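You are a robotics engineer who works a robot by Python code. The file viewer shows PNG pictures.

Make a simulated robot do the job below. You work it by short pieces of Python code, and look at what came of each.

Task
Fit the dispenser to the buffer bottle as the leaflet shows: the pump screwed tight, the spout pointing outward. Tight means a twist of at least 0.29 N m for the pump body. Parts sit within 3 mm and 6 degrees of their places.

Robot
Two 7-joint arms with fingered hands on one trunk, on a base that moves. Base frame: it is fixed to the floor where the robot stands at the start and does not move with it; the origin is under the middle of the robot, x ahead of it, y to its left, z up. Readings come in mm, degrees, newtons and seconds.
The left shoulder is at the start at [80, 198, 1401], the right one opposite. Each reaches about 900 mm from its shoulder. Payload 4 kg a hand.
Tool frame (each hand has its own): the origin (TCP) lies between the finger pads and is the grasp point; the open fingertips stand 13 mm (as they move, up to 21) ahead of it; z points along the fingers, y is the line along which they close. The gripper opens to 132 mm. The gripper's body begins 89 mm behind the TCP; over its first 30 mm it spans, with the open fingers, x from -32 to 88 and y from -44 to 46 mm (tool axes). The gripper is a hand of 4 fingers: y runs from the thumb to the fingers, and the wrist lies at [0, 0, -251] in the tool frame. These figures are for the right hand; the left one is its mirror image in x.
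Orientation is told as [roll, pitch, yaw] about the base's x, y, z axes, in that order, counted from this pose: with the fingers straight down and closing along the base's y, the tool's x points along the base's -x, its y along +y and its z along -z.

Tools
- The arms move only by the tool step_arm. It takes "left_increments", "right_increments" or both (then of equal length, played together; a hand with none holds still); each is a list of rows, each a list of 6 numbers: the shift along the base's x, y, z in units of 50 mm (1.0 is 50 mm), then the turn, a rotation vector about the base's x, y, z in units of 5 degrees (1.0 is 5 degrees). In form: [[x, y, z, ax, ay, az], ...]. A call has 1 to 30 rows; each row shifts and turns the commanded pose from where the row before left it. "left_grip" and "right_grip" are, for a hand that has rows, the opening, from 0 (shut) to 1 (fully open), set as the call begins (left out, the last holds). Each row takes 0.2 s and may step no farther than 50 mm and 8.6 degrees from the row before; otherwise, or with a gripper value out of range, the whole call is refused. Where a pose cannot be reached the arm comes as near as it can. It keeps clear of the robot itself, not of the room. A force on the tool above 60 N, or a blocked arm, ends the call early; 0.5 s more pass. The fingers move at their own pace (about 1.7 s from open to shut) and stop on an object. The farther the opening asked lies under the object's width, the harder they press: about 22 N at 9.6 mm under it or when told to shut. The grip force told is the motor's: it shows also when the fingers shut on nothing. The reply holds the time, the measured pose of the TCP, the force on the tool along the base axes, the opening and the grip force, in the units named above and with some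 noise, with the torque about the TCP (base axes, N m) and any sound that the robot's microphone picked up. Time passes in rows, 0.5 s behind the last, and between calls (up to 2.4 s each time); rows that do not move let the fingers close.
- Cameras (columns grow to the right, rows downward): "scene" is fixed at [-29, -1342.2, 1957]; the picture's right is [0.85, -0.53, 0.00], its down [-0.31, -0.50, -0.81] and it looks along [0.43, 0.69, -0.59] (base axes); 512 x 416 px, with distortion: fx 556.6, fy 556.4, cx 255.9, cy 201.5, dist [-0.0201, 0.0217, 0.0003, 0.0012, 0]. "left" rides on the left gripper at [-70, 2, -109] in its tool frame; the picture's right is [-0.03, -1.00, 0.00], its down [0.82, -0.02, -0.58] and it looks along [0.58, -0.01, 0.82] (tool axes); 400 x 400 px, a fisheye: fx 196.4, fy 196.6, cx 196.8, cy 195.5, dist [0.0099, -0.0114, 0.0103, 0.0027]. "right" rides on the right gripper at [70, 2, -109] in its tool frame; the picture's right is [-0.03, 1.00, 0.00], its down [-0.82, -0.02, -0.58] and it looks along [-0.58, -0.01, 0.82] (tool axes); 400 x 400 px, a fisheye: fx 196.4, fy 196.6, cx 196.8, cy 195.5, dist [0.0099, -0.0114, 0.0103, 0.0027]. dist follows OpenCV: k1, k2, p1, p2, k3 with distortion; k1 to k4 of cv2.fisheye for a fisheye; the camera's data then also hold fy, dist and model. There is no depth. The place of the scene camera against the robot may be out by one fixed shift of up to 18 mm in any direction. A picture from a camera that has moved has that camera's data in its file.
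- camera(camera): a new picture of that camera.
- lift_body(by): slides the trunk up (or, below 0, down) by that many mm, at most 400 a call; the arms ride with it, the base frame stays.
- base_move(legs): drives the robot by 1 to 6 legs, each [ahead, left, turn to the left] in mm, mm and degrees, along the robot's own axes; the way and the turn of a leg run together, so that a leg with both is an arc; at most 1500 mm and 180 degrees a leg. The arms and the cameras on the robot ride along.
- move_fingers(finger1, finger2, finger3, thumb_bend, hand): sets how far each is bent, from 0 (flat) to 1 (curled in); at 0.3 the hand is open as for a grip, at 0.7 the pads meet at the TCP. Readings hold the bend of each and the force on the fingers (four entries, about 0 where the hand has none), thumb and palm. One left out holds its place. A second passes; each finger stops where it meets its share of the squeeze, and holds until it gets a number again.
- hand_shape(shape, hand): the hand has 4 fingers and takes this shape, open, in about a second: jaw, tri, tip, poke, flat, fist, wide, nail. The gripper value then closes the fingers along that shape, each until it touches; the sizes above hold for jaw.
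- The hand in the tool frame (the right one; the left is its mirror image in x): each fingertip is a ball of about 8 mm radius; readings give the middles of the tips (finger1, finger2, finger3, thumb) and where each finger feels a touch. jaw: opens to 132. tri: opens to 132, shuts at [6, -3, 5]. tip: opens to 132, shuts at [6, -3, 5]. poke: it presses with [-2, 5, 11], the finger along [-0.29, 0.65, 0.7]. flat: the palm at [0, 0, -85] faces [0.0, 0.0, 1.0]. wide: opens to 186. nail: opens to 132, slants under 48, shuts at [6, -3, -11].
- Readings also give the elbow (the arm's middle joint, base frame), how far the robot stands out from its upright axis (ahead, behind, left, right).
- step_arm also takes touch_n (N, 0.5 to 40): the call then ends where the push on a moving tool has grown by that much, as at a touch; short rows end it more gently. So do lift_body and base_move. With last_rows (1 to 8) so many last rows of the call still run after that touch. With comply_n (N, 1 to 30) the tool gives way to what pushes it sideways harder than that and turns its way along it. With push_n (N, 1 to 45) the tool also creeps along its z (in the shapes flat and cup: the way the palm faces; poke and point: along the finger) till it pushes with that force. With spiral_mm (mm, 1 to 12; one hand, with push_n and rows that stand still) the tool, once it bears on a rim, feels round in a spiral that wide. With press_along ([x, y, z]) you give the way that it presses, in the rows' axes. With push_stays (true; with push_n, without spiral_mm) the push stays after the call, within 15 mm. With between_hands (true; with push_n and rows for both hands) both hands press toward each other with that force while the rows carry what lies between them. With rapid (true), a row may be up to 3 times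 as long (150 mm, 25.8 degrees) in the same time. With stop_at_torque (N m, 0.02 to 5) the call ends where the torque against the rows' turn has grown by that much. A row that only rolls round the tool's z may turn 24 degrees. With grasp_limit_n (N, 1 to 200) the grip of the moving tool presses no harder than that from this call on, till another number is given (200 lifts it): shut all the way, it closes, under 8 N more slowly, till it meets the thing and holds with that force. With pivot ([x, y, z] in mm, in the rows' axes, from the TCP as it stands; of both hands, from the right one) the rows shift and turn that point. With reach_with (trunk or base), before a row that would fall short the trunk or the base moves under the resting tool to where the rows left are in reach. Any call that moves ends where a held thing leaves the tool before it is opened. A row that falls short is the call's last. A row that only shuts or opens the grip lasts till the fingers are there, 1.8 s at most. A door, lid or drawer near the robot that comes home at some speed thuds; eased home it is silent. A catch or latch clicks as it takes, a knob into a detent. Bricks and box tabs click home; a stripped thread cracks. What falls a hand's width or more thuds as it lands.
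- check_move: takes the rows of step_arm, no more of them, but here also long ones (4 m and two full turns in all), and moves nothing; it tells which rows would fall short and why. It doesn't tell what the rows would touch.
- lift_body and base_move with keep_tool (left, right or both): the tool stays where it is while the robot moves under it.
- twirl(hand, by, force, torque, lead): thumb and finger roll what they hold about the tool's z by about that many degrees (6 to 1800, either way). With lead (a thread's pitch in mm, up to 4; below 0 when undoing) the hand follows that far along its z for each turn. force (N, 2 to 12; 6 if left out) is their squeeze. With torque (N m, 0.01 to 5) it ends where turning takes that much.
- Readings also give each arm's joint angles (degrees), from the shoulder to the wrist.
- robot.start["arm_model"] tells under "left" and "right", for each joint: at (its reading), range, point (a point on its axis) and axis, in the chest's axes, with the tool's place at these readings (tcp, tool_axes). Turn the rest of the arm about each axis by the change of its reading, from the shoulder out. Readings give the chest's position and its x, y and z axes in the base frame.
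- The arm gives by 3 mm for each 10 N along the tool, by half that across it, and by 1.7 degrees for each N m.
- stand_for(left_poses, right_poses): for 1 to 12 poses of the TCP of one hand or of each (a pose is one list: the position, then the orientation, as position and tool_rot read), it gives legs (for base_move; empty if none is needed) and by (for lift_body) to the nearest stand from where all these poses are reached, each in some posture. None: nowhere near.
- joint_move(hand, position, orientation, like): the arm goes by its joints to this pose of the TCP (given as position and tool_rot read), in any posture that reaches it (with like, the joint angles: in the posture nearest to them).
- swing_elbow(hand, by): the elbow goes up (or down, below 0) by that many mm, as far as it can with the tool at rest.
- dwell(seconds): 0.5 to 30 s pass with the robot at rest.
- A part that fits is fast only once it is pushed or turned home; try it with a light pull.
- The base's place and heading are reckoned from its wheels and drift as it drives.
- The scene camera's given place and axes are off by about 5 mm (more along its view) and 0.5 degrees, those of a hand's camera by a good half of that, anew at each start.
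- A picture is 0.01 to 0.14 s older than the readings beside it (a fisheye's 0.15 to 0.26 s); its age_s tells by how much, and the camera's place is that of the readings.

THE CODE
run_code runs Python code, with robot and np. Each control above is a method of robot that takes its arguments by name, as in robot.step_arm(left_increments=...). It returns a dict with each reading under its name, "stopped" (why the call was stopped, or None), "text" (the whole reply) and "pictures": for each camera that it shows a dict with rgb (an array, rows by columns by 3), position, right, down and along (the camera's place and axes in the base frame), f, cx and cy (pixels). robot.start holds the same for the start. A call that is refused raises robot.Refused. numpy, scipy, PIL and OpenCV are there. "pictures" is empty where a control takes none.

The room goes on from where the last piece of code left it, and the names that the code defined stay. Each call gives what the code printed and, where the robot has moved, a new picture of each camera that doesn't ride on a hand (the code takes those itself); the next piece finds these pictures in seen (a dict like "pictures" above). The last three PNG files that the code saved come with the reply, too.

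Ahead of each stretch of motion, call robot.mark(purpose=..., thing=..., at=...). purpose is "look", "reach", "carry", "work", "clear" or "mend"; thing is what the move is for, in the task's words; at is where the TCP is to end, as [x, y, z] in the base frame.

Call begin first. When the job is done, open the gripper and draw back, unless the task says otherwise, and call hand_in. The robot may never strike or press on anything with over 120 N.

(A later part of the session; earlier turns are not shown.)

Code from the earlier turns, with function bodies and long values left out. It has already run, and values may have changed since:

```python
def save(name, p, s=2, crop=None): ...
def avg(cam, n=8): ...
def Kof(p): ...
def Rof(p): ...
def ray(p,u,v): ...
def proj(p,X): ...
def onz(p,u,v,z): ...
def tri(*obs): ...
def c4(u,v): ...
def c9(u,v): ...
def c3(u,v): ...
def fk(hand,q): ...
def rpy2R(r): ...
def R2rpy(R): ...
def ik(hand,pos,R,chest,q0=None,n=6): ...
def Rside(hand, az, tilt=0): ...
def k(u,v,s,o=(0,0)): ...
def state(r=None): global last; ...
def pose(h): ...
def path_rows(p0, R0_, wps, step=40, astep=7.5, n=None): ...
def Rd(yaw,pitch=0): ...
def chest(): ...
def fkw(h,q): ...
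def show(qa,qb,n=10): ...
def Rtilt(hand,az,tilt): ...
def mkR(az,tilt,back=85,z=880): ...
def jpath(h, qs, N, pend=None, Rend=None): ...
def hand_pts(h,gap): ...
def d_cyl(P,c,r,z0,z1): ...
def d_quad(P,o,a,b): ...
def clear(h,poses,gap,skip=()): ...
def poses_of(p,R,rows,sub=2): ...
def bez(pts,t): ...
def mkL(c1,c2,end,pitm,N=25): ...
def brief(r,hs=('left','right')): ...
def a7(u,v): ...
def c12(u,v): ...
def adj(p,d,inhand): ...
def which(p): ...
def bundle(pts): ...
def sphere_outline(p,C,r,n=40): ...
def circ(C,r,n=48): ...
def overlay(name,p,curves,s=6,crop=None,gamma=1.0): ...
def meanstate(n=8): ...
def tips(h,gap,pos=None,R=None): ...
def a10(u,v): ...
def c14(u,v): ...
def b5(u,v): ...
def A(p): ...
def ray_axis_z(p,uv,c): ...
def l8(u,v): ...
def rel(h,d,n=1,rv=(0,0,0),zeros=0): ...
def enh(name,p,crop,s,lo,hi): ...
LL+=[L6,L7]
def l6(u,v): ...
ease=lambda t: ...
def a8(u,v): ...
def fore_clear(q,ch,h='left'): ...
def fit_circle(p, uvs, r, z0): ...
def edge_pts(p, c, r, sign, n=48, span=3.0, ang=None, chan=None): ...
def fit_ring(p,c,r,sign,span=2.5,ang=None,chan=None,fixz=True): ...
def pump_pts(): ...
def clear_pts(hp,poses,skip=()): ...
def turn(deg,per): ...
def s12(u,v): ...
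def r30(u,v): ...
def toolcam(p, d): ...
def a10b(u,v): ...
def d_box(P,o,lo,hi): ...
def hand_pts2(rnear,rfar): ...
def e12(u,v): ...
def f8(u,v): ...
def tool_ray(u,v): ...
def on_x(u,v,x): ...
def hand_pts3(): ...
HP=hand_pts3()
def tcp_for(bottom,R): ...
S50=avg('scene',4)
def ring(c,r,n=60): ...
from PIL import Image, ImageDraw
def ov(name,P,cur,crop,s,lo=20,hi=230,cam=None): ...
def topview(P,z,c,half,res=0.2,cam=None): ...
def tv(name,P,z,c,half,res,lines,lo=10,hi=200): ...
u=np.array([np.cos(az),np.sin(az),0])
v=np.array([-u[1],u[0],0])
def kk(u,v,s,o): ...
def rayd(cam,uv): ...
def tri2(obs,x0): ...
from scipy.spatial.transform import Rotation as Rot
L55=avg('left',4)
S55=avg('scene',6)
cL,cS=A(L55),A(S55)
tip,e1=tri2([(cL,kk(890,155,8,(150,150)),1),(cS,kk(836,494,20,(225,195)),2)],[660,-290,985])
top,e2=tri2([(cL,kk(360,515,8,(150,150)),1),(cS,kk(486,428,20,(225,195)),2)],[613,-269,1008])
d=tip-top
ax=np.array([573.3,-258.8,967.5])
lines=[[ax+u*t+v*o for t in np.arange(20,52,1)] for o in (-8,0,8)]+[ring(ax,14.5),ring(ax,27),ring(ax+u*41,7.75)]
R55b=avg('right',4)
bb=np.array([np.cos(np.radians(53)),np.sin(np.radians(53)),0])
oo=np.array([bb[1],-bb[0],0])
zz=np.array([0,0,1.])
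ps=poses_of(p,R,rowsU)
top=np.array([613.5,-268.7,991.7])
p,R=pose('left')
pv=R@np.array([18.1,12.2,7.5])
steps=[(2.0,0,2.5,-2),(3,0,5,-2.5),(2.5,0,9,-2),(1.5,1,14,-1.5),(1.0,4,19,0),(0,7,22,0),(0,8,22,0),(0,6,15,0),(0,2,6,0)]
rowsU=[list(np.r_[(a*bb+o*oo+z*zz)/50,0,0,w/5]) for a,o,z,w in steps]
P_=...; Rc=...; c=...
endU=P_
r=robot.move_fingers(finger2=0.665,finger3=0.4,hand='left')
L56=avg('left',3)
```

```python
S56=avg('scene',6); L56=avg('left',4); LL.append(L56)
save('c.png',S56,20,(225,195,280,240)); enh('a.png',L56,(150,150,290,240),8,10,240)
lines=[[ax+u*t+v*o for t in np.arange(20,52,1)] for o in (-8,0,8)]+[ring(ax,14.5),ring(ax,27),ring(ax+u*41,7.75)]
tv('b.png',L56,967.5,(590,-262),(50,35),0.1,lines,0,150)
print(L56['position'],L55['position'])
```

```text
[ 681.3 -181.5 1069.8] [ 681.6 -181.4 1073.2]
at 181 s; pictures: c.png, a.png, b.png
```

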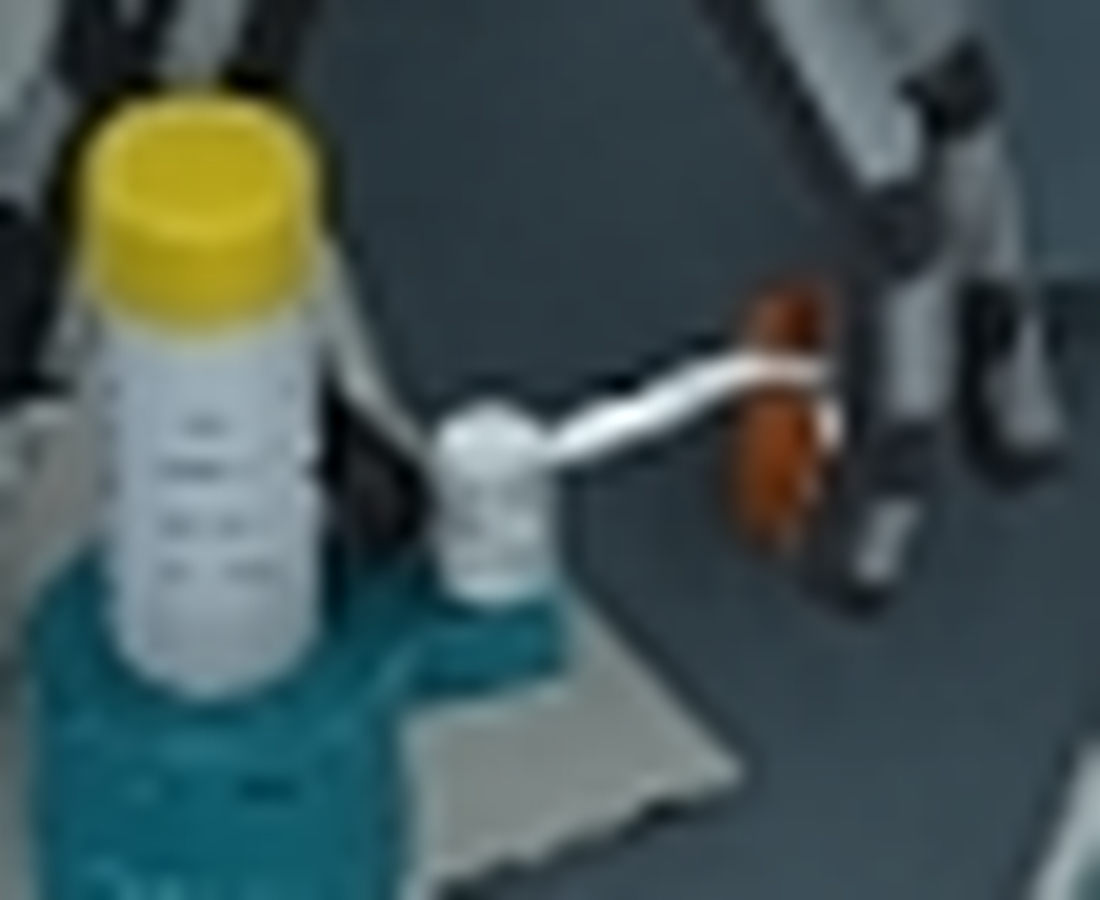

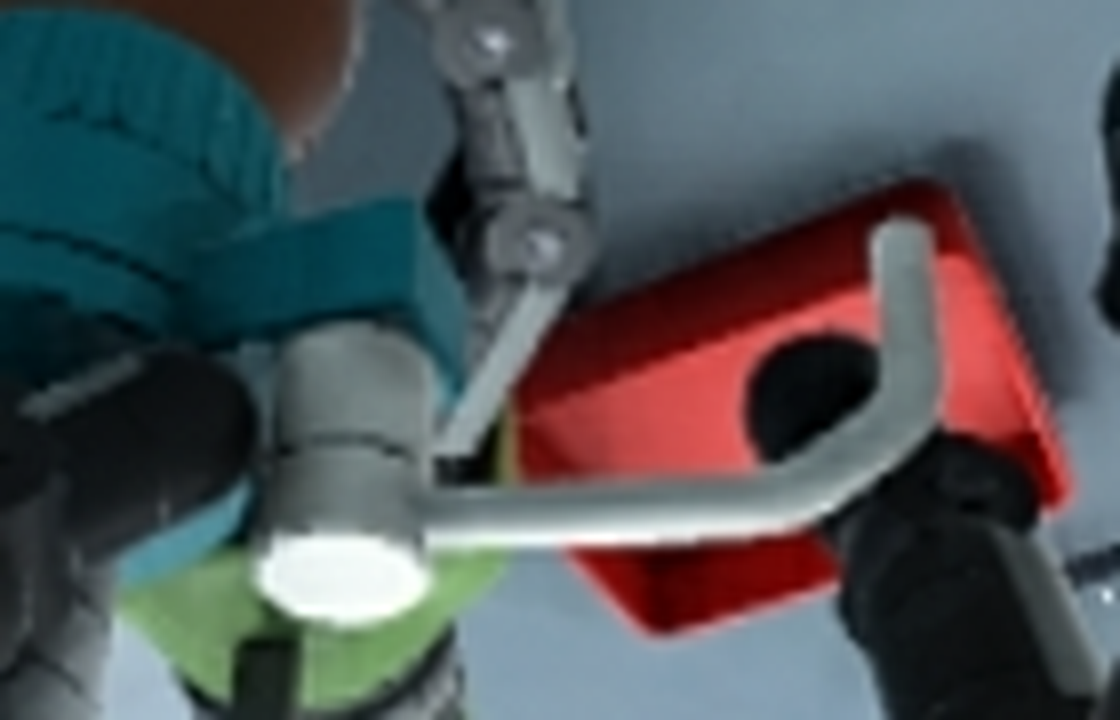

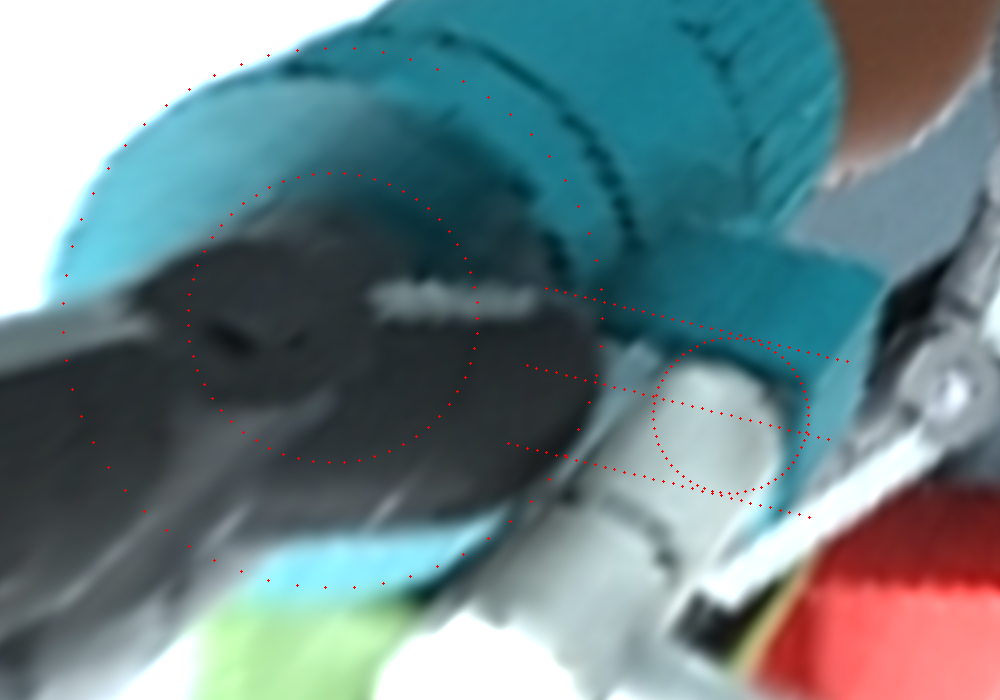

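```python
p,R=pose('left')
pv=R@np.array([18.1,12.2,7.5])
rowsU=[list(np.r_[(a*bb+o*oo+z*zz)/50,0,0,w/5]) for a,o,z,w in [(1.5,0,3.5,-2),(3,0,5,-2.5),(2.5,0,9,-2),(1.5,1,14,-1.5),(1.0,4,19,0),(0,7,22,0),(0,8,22,0),(0,6,15,0),(0,2,6,0)]]
robot.mark(purpose='clear',thing='spout',at=[float(x) for x in endU])
r=robot.step_arm(left_increments=rowsU,pivot=pv.tolist())
brief(r); print(r['text'][-300:])
S57=avg('scene',6); L57=avg('left',4); LL.append(L57)
save('c.png',S57,14,(215,185,285,255)); enh('a.png',L57,(130,90,290,220),7,10,240); save('b.png',L57,2)
```

```text
t 183.8 stopped: None chest [326.3, -79.8, 1402.6]
left [651.0, -266.6, 1094.2] [2.2, 12.8, 45.5] F [-0.6, 0.0, 0.0] T [-0.01, -0.04, -0.02] gap 132.9 grip 0.1 q [-50.7, -1.5, 80.8, 36.6, 126.8, 156.8, -56.0] ff [0.1, 0.1, 0.0, 0.0, 0.0, 0.0]
right [572.2, -261.6, 864.3] [-1.6, 78.3, -118.7] F [0.3, -0.1, 0.1] T [0.0, 0.01, -0.01] gap 61.2 grip 22.3 q [76.1, -39.5, 67.8, 20.8, 110.6, -153.7, 8.7] ff [20.9, 20.6, 20.9, 0.0, 20.6, 0.0]
>> left joints allow a turn about the tool's z of: [120.0, -230.0]
low a turn about the tool's z of: [120.0, -230.0]
trunk travel left (down, up): [-812.0, 28.0]
robot x, y, heading: [323.8, -76.4, 0.7]
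stands out: [423.0, 275.0, 292.0, 463.0]
chest position: [326.3, -79.8, 1402.6]
chest axes: [[1.0, 0.0098, -0.0011], [-0.0098, 1.0, 0.0012], [0.0011, -0.0012, 1.0]]
at 184 s; pictures: scene, c.png, a.png, b.png
```

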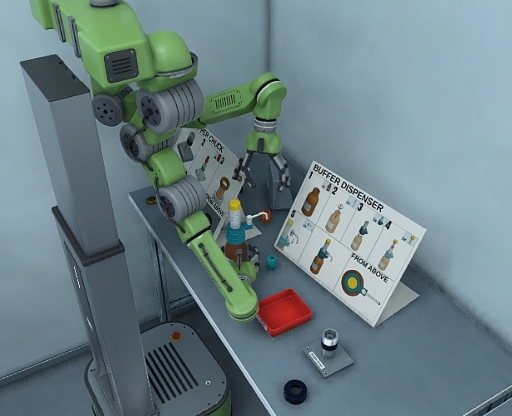

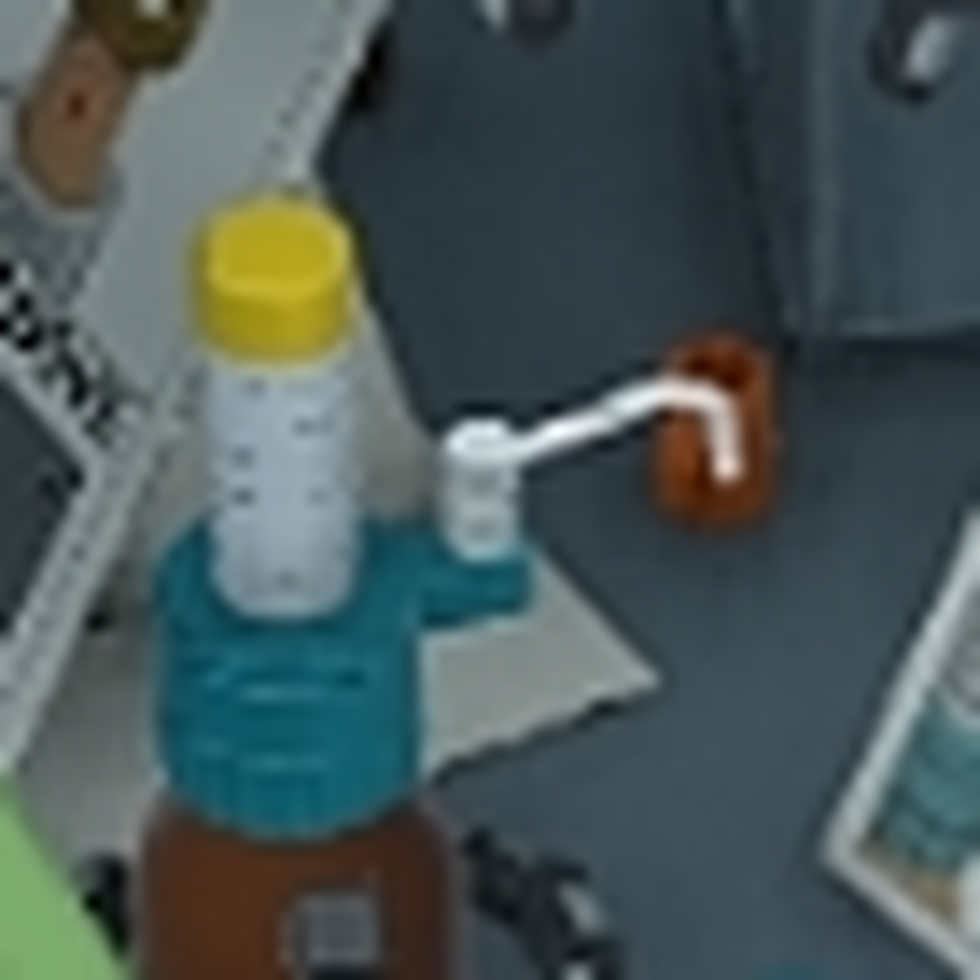

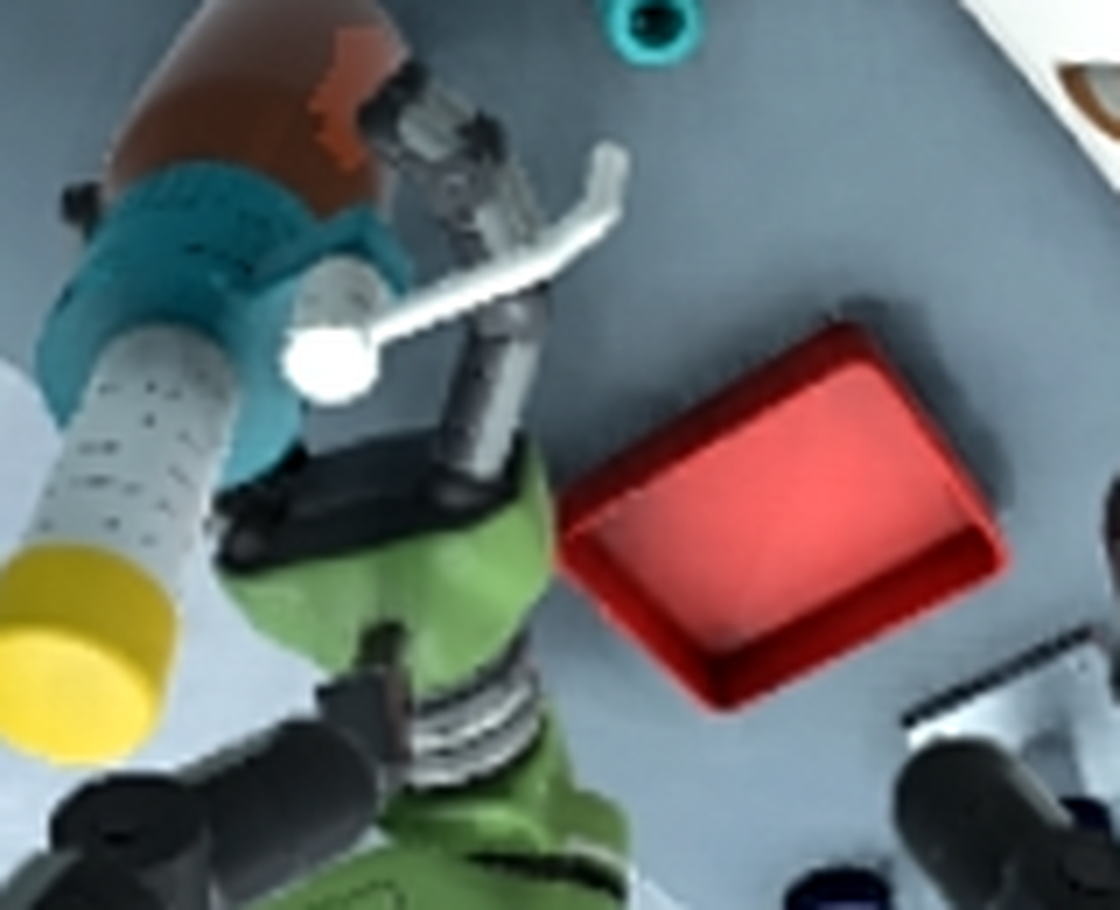

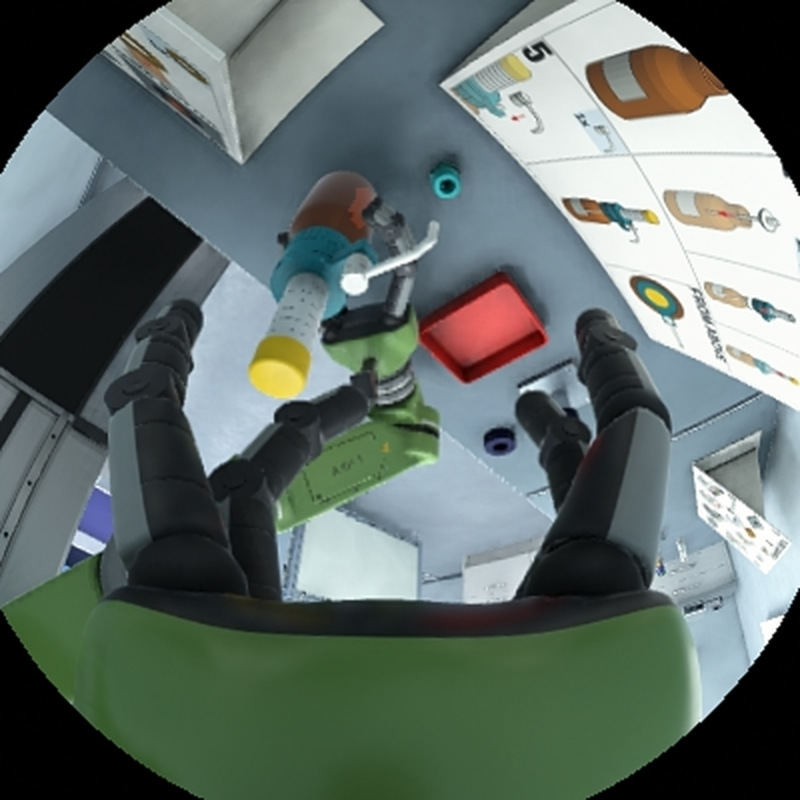

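```python
cL,cS=A(L57),A(S57)
oL,oS=(130,90),(215,185)
tip,e1=tri2([(cL,kk(609,158,7,oL),1),(cS,kk(728,472,14,oS),2)],[660,-290,965])
top,e2=tri2([(cL,kk(331,365,7,oL),1),(cS,kk(480,440,14,oS),2)],[613,-269,992])
kn,e3=tri2([(cL,kk(75,696,7,oL),1),(cS,kk(274,246,14,oS),2)],[573,-259,1052])
print(tip,e1,'\n',top,e2,'\n',kn,e3)
azf=lambda d: np.degrees(np.arctan2(d[1],d[0]))
print('boss',azf(top-kn),np.hypot(*(top-kn)[:2]),'tube',azf(tip-top),np.hypot(*(tip-top)[:2]))
R57=avg('right',4); enh('b.png',R57,(290,60,400,220),6,60,255)
enh('a.png',L57,(265,85,365,180),9,20,255)
save('c.png',S57,9,(272,205,392,305))
```

```text
[ 665.94 -279.18  967.97] [ 0.18 -0.02 -0.22 -0.  ] 
 [ 613.02 -268.35  991.59] [ 0.08 -0.01 -0.09 -0.02] 
 [ 573.43 -259.56 1050.06] [-0.83  0.18  0.98  0.49]
boss -12.530101450331243 40.5500165445908 tube -11.559155980682856 54.01919376035847
at 184 s; pictures: b.png, a.png, c.png
```

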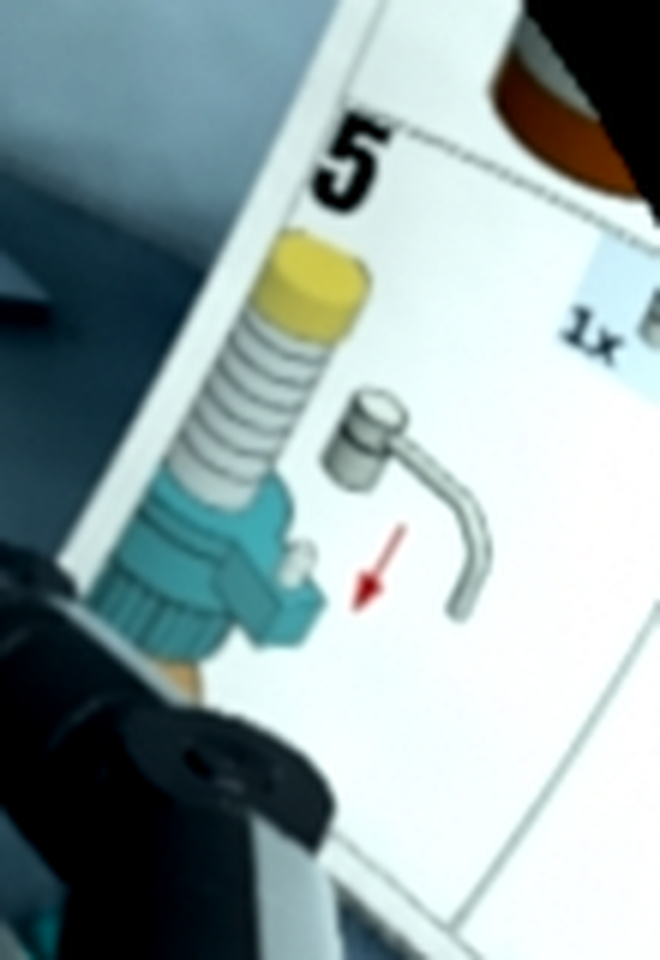

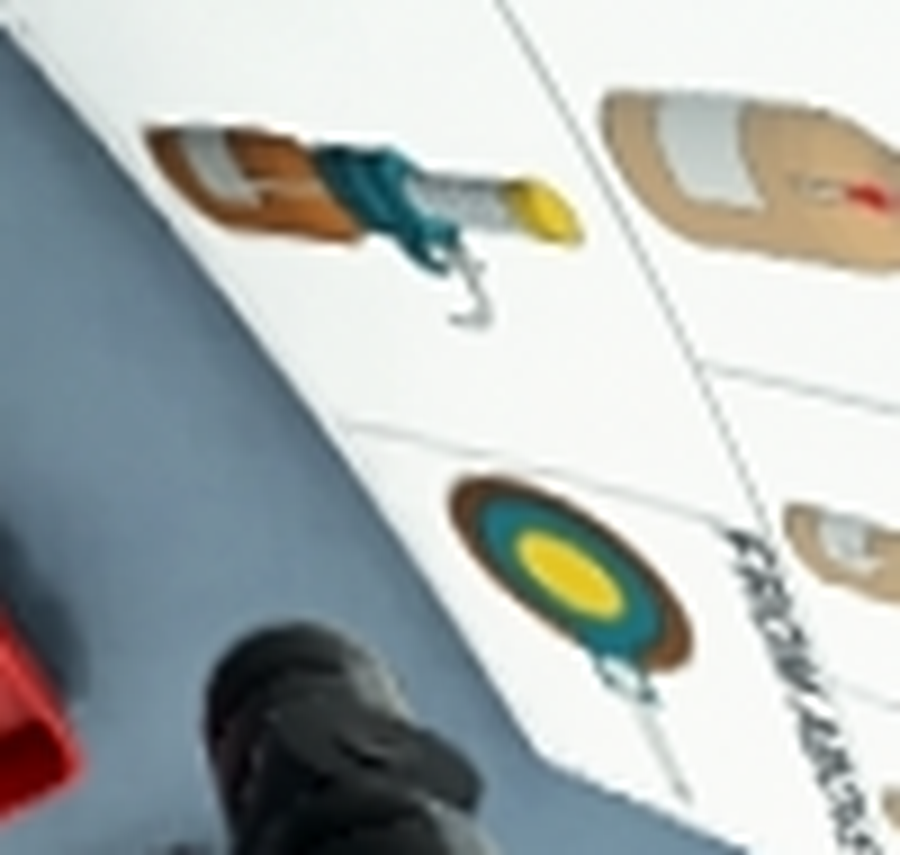

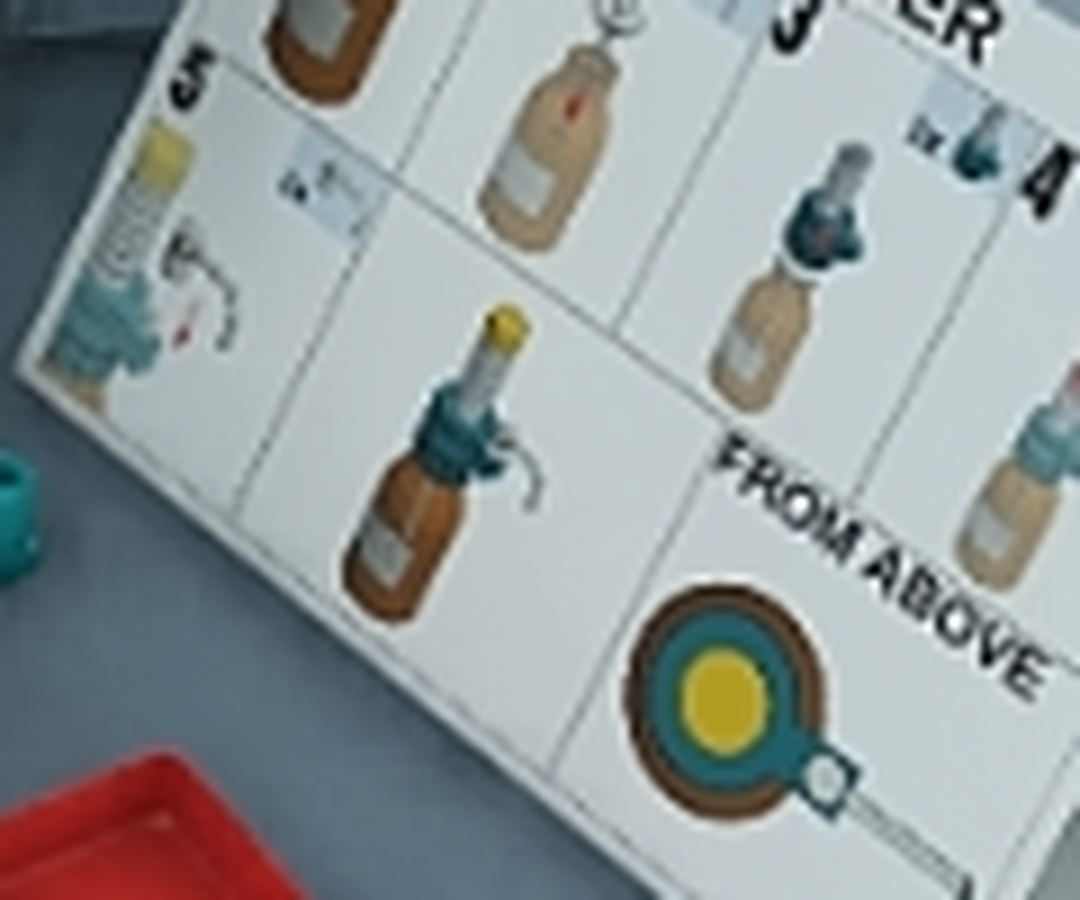

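```python
pr,Rr_=pose('right')
zdir=Rr_[:,2]; print(zdir)
def try_rows(rowsR,rowsLf=None,gap=120):
    kw=dict(right_increments=rowsR)
    if rowsLf is not None: kw['left_increments']=rowsLf
    c=robot.check_move(**kw)
    ps=poses_of(pr,Rr_,rowsR)
    print(c['text'][:500]); print(clear('right',ps,gap)); print(np.round(ps[-1][0],1))
prof=np.array([0.05,0.11,0.16,0.18,0.18,0.16,0.11,0.05])
# A: straight back
try_rows([list(np.r_[-zdir*110*f/50,0,0,0]) for f in prof])
# B: back, rising, with the hand turning toward the robot and tilting down
yaxis=Rr_[:,1]
for dyaw,dp,up in [(-15,0,20),(-15,10,30),(-25,10,30),(0,15,40)]:
    hz=np.array([-zdir[1],zdir[0],0]); hz/=np.linalg.norm(hz)
    rv=np.array([0,0,dyaw])+dp*hz
    back=Rot.from_rotvec(np.radians([0,0,dyaw*0.6])).apply(-zdir)*115+[0,0,up]
    print(dyaw,dp,up)
    try_rows([list(np.r_[back*f/50,rv*f/5]) for f in prof])
```

```text
[ 0.45  0.87 -0.2 ]
right hand would fall short: row 5, 6, 7 (row 5: joint 4, 6 at its end (1 is at the shoulder); short by 9.0 mm and 0.0 degrees; another posture of the arm reaches the last pose; with reach_with the robot looks for a place from which the rows are in reach)
right fingertips at the last pose, as now bent (base frame): [[561.0, -367.0, 903.0], [558.0, -374.0, 868.0], [488.0, -340.0, 868.0], [492.0, -332.0, 903.0]]
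{'table': (32, 0), 'bottle': (26, 3), 'decap': (74, 0), 'buffer': (89, 0), 'chuck': (142, 14), 'tray': (19, 7), 'teal': (12, 0), 'orange': (208, 0), 'rack': (269, 0), 'foot': (277, 0), 'wall': (416, 0), 'brown': (365, 0)}
[ 523.2 -357.5  886.6]
-15 0 20
right hand would fall short: row 5, 6, 7 (row 5: joint 4, 6 at its end (1 is at the shoulder); short by 11.0 mm and 1.0 degrees; another posture of the arm reaches the last pose; with reach_with the robot looks for a place from which the rows are in reach)
right fingertips at the last pose, as now bent (base frame): [[540.0, -372.0, 924.0], [535.0, -377.0, 889.0], [477.0, -326.0, 889.0], [483.0, -320.0, 924.0]]
{'table': (32, 0), 'bottle': (25, 3), 'decap': (74, 0), 'buffer': (89, 0), 'chuck': (163, 0), 'tray': (23, 0), 'teal': (12, 0), 'orange': (208, 0), 'rack': (269, 0), 'foot': (277, 0), 'wall': (416, 0), 'brown': (365, 0)}
[ 505.9 -352.6  907.6]
-15 10 30
right hand would fall short: row 7, 8 (row 7: joint 3, 6 at its end (1 is at the shoulder); short by 6.0 mm and 1.0 degrees; the last pose is in reach with the trunk moved by -700.0 mm; with reach_with the robot looks for a place from which the rows are in reach)
right fingertips at the last pose, as now bent (base frame): [[542.0, -370.0, 933.0], [533.0, -380.0, 899.0], [475.0, -329.0, 898.0], [484.0, -318.0, 931.0]]
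{'table': (32, 0), 'bottle': (25, 3), 'decap': (74, 0), 'buffer': (89, 0), 'chuck': (163, 0), 'tray': (23, 0), 'teal': (12, 0), 'orange': (208, 0), 'rack': (269, 0), 'foot': (277, 0), 'wall': (416, 0), 'brown': (365, 0)}
[ 505.9 -352.6  917.6]
-25 10 30
right hand would fall short: row 6, 7, 8 (row 6: joint 1, 6 at its end (1 is at the shoulder); short by 11.0 mm and 2.0 degrees; another posture of the arm reaches the last pose; with reach_with the robot looks for a place from which the rows are in reach)
right fingertips at the last pose, as now bent (base frame): [[529.0, -368.0, 933.0], [519.0, -377.0, 900.0], [471.0, -317.0, 898.0], [481.0, -307.0, 931.0]]
{'table': (32, 0), 'bottle': (24, 3), 'decap': (74, 0), 'buffer': (89, 0), 'chuck': (163, 0), 'tray': (23, 0), 'teal': (12, 0), 'orange': (208, 0), 'rack': (269, 0), 'foot': (277, 0), 'wall': (416, 0), 'brown': (365, 0)}
[ 496.8 -345.2  917.6]
0 15 40
right hand would fall short: row 7, 8 (row 7: joint 3, 6 at its end (1 is at the shoulder); short by 15.0 mm and 2.0 degrees; the last pose is in reach with the trunk moved by -450.0 mm; with reach_with the robot looks for a place from which the rows are in reach)
right fingertips at the last pose, as now bent (base frame): [[561.0, -368.0, 941.0], [553.0, -382.0, 909.0], [484.0, -348.0, 910.0], [492.0, -333.0, 941.0]]
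{'table': (32, 0), 'bottle': (26, 3), 'decap': (74, 0), 'buffer': (89, 0), 'chuck': (158, 5), 'tray': (23, 0), 'teal': (12, 0), 'orange': (208, 0), 'rack': (269, 0), 'foot': (277, 0), 'wall': (416, 0), 'brown': (365, 0)}
[ 521.  -361.9  927.6]
at 184 s; pictures: scene
```

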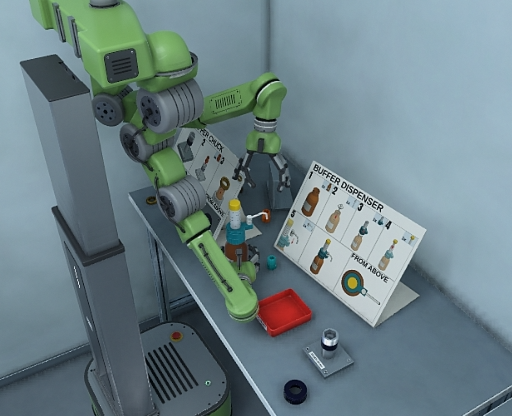

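```python
hz=np.array([-zdir[1],zdir[0],0]); hz/=np.linalg.norm(hz)
res=[]
import itertools
for daz,dyaw,dp,up in itertools.product([0,10],[0,10,20],[10,20,30],[30,60]):
    rv=np.array([0,0,dyaw])+dp*hz
    back=Rot.from_rotvec(np.radians([0,0,daz])).apply(-zdir)*125+[0,0,up]
    rows=[list(np.r_[back*f/50,rv*f/5]) for f in prof]
    c=robot.check_move(right_increments=rows)
    ok='every row' in c['text']
    cl=clear('right',poses_of(pr,Rr_,rows),105)
    print(daz,dyaw,dp,up,ok,'' if ok else c['text'][28:110],cl['bottle'],cl['teal'],cl['tray'])
```

```text
0 0 10 30 False  row 6, 7 (row 6: joint 4, 6 at its end (1 is at the shoulder); short by 12.0 mm a (18, 0) (19, 0) (23, 0)
0 0 10 60 False  row 5, 6, 7, 8 (row 5: joint 3, 4, 6 at its end (1 is at the shoulder); short by  (18, 0) (19, 0) (23, 0)
0 0 20 30 False  row 8 (row 8: joint 3, 6 at its end (1 is at the shoulder); short by 6.0 mm and 1 (18, 0) (19, 0) (23, 0)
0 0 20 60 False  row 5, 6, 7, 8 (row 5: joint 3, 6 at its end (1 is at the shoulder); short by 5.0 (18, 0) (19, 0) (23, 0)
0 0 30 30 True  (18, 0) (19, 0) (23, 0)
0 0 30 60 False  row 6, 7 (row 6: joint 3, 6 at its end (1 is at the shoulder); short by 10.0 mm a (18, 0) (19, 0) (23, 0)
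0 10 10 30 False  row 5, 6, 7 (row 5: joint 4, 6 at its end (1 is at the shoulder); short by 12.0 m (18, 0) (19, 0) (23, 0)
0 10 10 60 False  row 5, 6, 7 (row 5: joint 4, 6 at its end (1 is at the shoulder); short by 27.0 m (18, 0) (19, 0) (23, 0)
0 10 20 30 False  row 7, 8 (row 7: joint 3, 6 at its end (1 is at the shoulder); short by 8.0 mm an (18, 0) (19, 0) (23, 0)
0 10 20 60 False  row 5, 6, 7, 8 (row 5: joint 3, 6 at its end (1 is at the shoulder); short by 10. (18, 0) (19, 0) (23, 0)
0 10 30 30 True  (18, 0) (19, 0) (23, 0)
0 10 30 60 False  row 6, 7, 8 (row 6: joint 3, 6 at its end (1 is at the shoulder); short by 25.0 m (18, 0) (19, 0) (23, 0)
0 20 10 30 False  row 5, 6, 7, 8 (row 5: joint 4, 6 at its end (1 is at the shoulder); short by 25. (18, 0) (19, 0) (23, 0)
0 20 10 60 False  row 4, 5, 6, 7, 8 (row 4: joint 4, 6 at its end (1 is at the shoulder); short by  (18, 0) (19, 0) (23, 0)
0 20 20 30 False  row 7, 8 (row 7: joint 3, 4, 6 at its end (1 is at the shoulder); short by 8.0 mm (18, 0) (19, 0) (23, 0)
0 20 20 60 False  row 5, 6, 7, 8 (row 5: joint 3, 6 at its end (1 is at the shoulder); short by 10. (18, 0) (19, 0) (23, 0)
0 20 30 30 False  row 7, 8 (row 7: joint 3, 6 at its end (1 is at the shoulder); short by 8.0 mm an (18, 0) (19, 0) (23, 0)
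0 20 30 60 False  row 5, 6, 7, 8 (row 5: joint 3, 6 at its end (1 is at the shoulder); short by 10. (18, 0) (19, 0) (23, 0)
10 0 10 30 False  row 7 (row 7: joint 4, 6 at its end (1 is at the shoulder); short by 9.0 mm and 0 (16, 3) (19, 0) (23, 0)
10 0 10 60 False  row 6, 7, 8 (row 6: joint 3, 4, 6 at its end (1 is at the shoulder); short by 25. (16, 3) (19, 0) (23, 0)
10 0 20 30 True  (16, 3) (19, 0) (23, 0)
10 0 20 60 False  row 6, 7, 8 (row 6: joint 3, 6 at its end (1 is at the shoulder); short by 17.0 m (16, 3) (19, 0) (23, 0)
10 0 30 30 True  (16, 4) (19, 0) (23, 0)
10 0 30 60 False  row 7 (row 7: joint 3, 6 at its end (1 is at the shoulder); short by 5.0 mm and 1 (16, 4) (19, 0) (23, 0)
10 10 10 30 False  row 6, 7 (row 6: joint 4, 6 at its end (1 is at the shoulder); short by 24.0 mm a (16, 3) (19, 0) (23, 0)
10 10 10 60 False  row 5, 6, 7 (row 5: joint 4, 6 at its end (1 is at the shoulder); short by 20.0 m (16, 3) (19, 0) (23, 0)
10 10 20 30 True  (16, 3) (19, 0) (23, 0)
10 10 20 60 False  row 6, 7, 8 (row 6: joint 3, 6 at its end (1 is at the shoulder); short by 23.0 m (16, 3) (19, 0) (23, 0)
10 10 30 30 True  (16, 3) (19, 0) (23, 0)
10 10 30 60 False  row 6, 7, 8 (row 6: joint 3, 6 at its end (1 is at the shoulder); short by 13.0 m (16, 3) (19, 0) (23, 0)
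10 20 10 30 False  row 5, 6, 7, 8 (row 5: joint 4, 6 at its end (1 is at the shoulder); short by 22. (17, 3) (19, 0) (23, 0)
10 20 10 60 False  row 4, 5, 6, 7, 8 (row 4: joint 4, 6 at its end (1 is at the shoulder); short by  (17, 3) (19, 0) (23, 0)
10 20 20 30 True  (17, 3) (19, 0) (23, 0)
10 20 20 60 False  row 6, 7, 8 (row 6: joint 3, 4, 6 at its end (1 is at the shoulder); short by 25. (17, 3) (19, 0) (23, 0)
10 20 30 30 True  (17, 3) (19, 0) (23, 0)
10 20 30 60 False  row 6, 7, 8 (row 6: joint 3, 6 at its end (1 is at the shoulder); short by 25.0 m (17, 3) (19, 0) (23, 0)
at 184 s; pictures: scene
```

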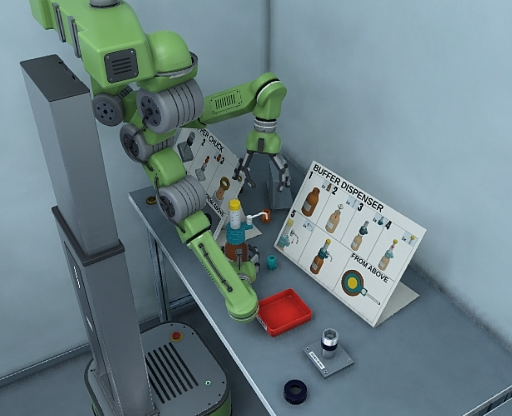

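```python
prof=np.array([0.04,0.08,0.12,0.14,0.15,0.15,0.13,0.10,0.06,0.03]); prof/=prof.sum()
rv=np.array([0,0,5.])+32*hz
back=Rot.from_rotvec(np.radians([0,0,10])).apply(-zdir)*140+[0,0,18]
rowsR=[[0]*6]+[list(np.r_[back*f/50,rv*f/5]) for f in prof]
pl,Rl=pose('left')
hl=np.array([-np.sin(np.radians(45.5)),np.cos(np.radians(45.5)),0])
for dl,dpl in [((45,25,50),-12),((30,60,55),-15),((50,50,45),-20),((40,70,50),-25)]:
    rowsLf=[[0]*6]+[list(np.r_[np.array(dl)*f/50,hl*dpl*f/5]) for f in prof]
    c=robot.check_move(right_increments=rowsR,left_increments=rowsLf)
    print(dl,dpl,c['text'][:420])
    psl=poses_of(pl,Rl,rowsLf)
    print({k_:v_ for k_,v_ in clear('left',psl,132).items() if v_[0]<120},{k_:v_[0] for k_,v_ in clear('left',psl[-1:],132).items() if v_[0]<120})
psr=poses_of(pr,Rr_,rowsR)
print(clear('right',psr,112)); print(clear('right',psr[-1:],112), psr[-1][0])
```

```text
(45, 25, 50) -12 every row is in reach
left fingertips at the last pose, as now bent (base frame): [[657.0, -177.0, 1141.0], [674.0, -244.0, 1139.0], [725.0, -295.0, 1136.0], [762.0, -281.0, 1136.0]]
right fingertips at the last pose, as now bent (base frame): [[574.0, -392.0, 919.0], [564.0, -415.0, 893.0], [492.0, -386.0, 896.0], [503.0, -363.0, 921.0]]
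{'bottle': (38, 2), 'decap': (73, 14)} {'bottle': 101, 'decap': 77}
(30, 60, 55) -15 left hand would fall short: row 7, 8, 9, 10 (row 7: joint 3, 6 at its end (1 is at the shoulder); short by 3.0 mm and 0.0 degrees; no clear posture reaches the last pose from here; it does with the base 0.0 mm ahead and 100.0 to the left; it does with the tool turned by [-11.0, -11.0, -1.0] degrees about the base axes; with reach_with the robot looks for a place from which the rows are in reach)
left fingertips at th
{'bottle': (38, 2), 'decap': (76, 12)} {'bottle': 117, 'decap': 87}
(50, 50, 45) -20 every row is in reach
left fingertips at the last pose, as now bent (base frame): [[662.0, -152.0, 1138.0], [679.0, -218.0, 1132.0], [731.0, -269.0, 1129.0], [768.0, -255.0, 1134.0]]
right fingertips at the last pose, as now bent (base frame): [[574.0, -392.0, 919.0], [564.0, -415.0, 893.0], [492.0, -386.0, 896.0], [503.0, -363.0, 921.0]]
{'bottle': (38, 2), 'decap': (65, 13)} {'bottle': 111, 'decap': 70}
(40, 70, 50) -25 left hand would fall short: row 8, 9, 10 (row 8: joint 3, 6 at its end (1 is at the shoulder); short by 12.0 mm and 3.0 degrees; no clear posture reaches the last pose from here; it does with the base 0.0 mm ahead and 100.0 to the left; it does with the tool turned by [-10.0, -10.0, -3.0] degrees about the base axes; with reach_with the robot looks for a place from which the rows are in reach)
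left fingertips at the 
{'bottle': (38, 2), 'decap': (71, 13)} {'decap': 81}
{'table': (32, 0), 'bottle': (20, 6), 'decap': (74, 0), 'buffer': (92, 2), 'chuck': (152, 9), 'tray': (23, 2), 'teal': (16, 4), 'orange': (209, 2), 'rack': (270, 0), 'foot': (278, 0), 'wall': (420, 2), 'brown': (365, 0)}
{'table': (79, 0), 'bottle': (94, 0), 'decap': (215, 0), 'buffer': (165, 0), 'chuck': (168, 0), 'tray': (45, 0), 'teal': (120, 0), 'orange': (332, 0), 'rack': (386, 0), 'foot': (400, 0), 'wall': (456, 0), 'brown': (493, 0)} [ 531.97 -392.66  910.68]
at 184 s; pictures: scene
```

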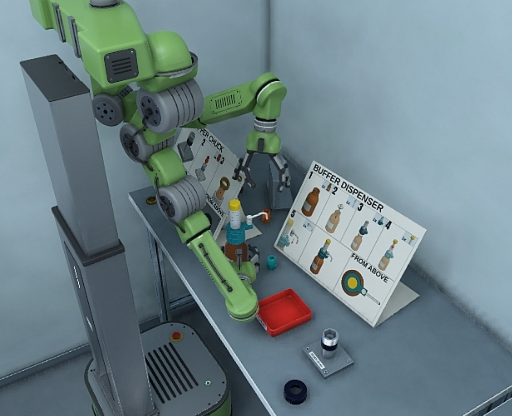

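```python
dl,dpl=(45,25,50),-12
rowsLf=[[0]*6]+[list(np.r_[np.array(dl)*f/50,hl*dpl*f/5]) for f in prof]
robot.mark(purpose='clear',thing='buffer bottle',at=[float(x) for x in psr[-1][0]])
r=robot.step_arm(right_increments=rowsR,left_increments=rowsLf,right_grip=0.85,left_grip=1.0)
brief(r); print(r['text'][-350:])
S58=avg('scene',6); L58=avg('left',4); R58=avg('right',4); LL.append(L58)
save('a.png',S58,2); save('b.png',R58,2); save('c.png',L58,2)
```

```text
t 187.9 stopped: None chest [326.5, -80.2, 1402.6]
left [698.9, -242.9, 1144.1] [2.3, 1.1, 45.3] F [0.4, -0.2, 0.3] T [-0.02, 0.01, -0.03] gap 130.8 grip 0.0 q [-50.8, 7.7, 91.9, 15.3, 110.8, 160.0, -64.5] ff [0.0, 0.1, 0.0, 0.0, 0.1, 0.0]
right [532.8, -395.3, 910.3] [-2.2, 46.4, -114.1] F [-0.3, 0.6, -0.6] T [-0.01, -0.02, 0.0] gap 111.3 grip 0.0 q [78.9, -50.5, 90.1, 37.2, 93.0, -156.3, 15.0] ff [0.0, 0.1, 0.0, 0.1, 0.0, 0.1]
>> left joints allow a turn about the tool's z of: [110.0, -240.0]
>> right joints allow a turn about the tool's z of: [160.0, -190.0]
t the tool's z of: [110.0, -240.0]
right joints allow a turn about the tool's z of: [160.0, -190.0]
trunk travel left (down, up): [-812.0, 28.0]
robot x, y, heading: [323.8, -76.4, 0.7]
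stands out: [450.0, 275.0, 291.0, 542.0]
chest position: [326.5, -80.2, 1402.6]
chest axes: [[1.0, 0.0098, -0.0012], [-0.0098, 1.0, 0.0014], [0.0012, -0.0014, 1.0]]
at 188 s; pictures: scene, a.png, b.png, c.png
```

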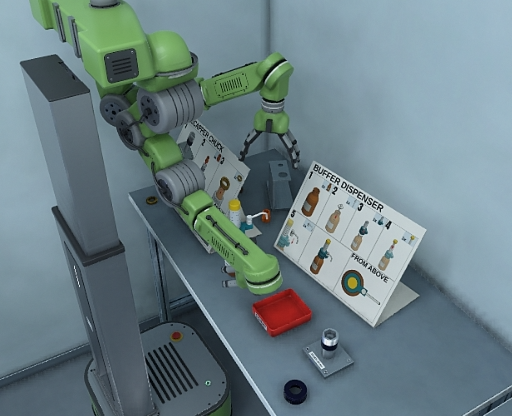

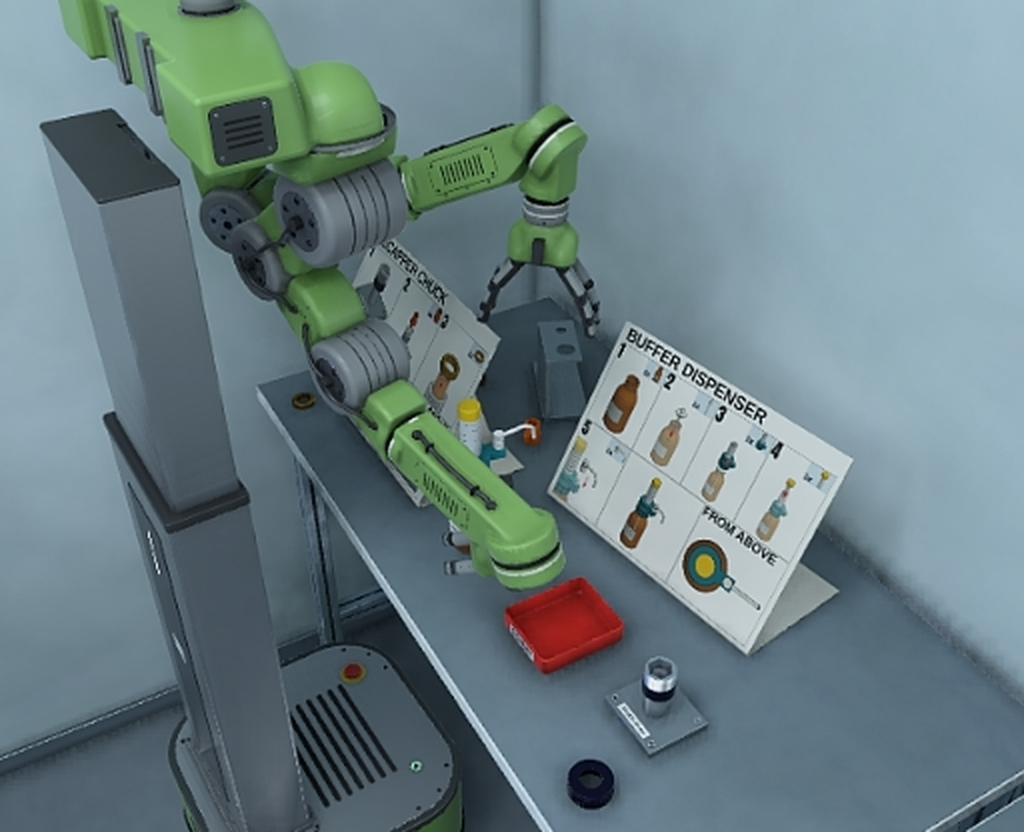

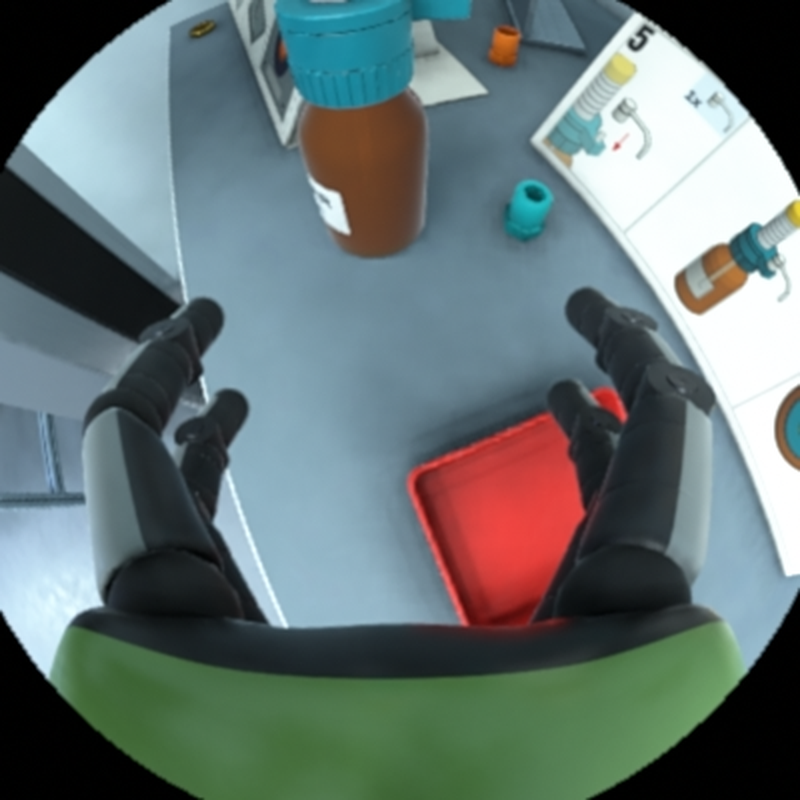

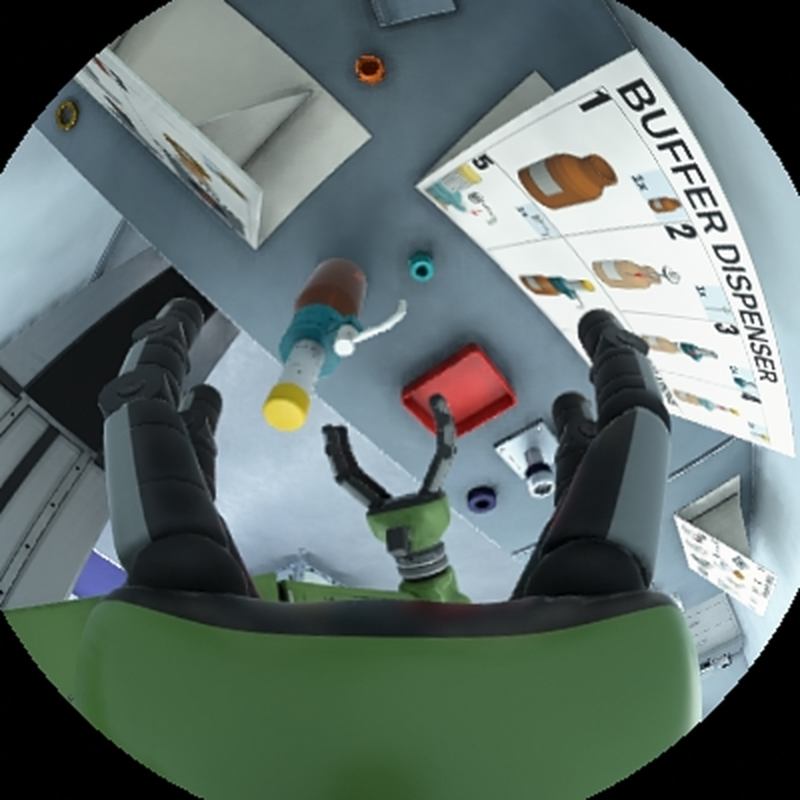

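```python
def cropim(P,c,s): 
    I=Image.fromarray(np.clip(P['rgb'],0,255).astype(np.uint8)).crop(c); return I.resize((I.width*s,I.height*s),Image.BICUBIC)
a_=[cropim(P,(220,190,280,245),8) for P in (S50,S57,S58)]
W_=Image.new('RGB',(sum(i.width for i in a_),a_[0].height)); x=0
for i in a_: W_.paste(i,(x,0)); x+=i.width
W_.save('a.png')
S0=robot.start['pictures']['scene']
a_=[cropim(P,(120,110,440,416),2) for P in (S0,S58)]
W_=Image.new('RGB',(sum(i.width for i in a_),a_[0].height)); x=0
for i in a_: W_.paste(i,(x,0)); x+=i.width
W_.save('b.png')
enh('c.png',L58,(120,120,220,225),9,10,255)
```

```text
at 188 s; pictures: a.png, b.png, c.png
```

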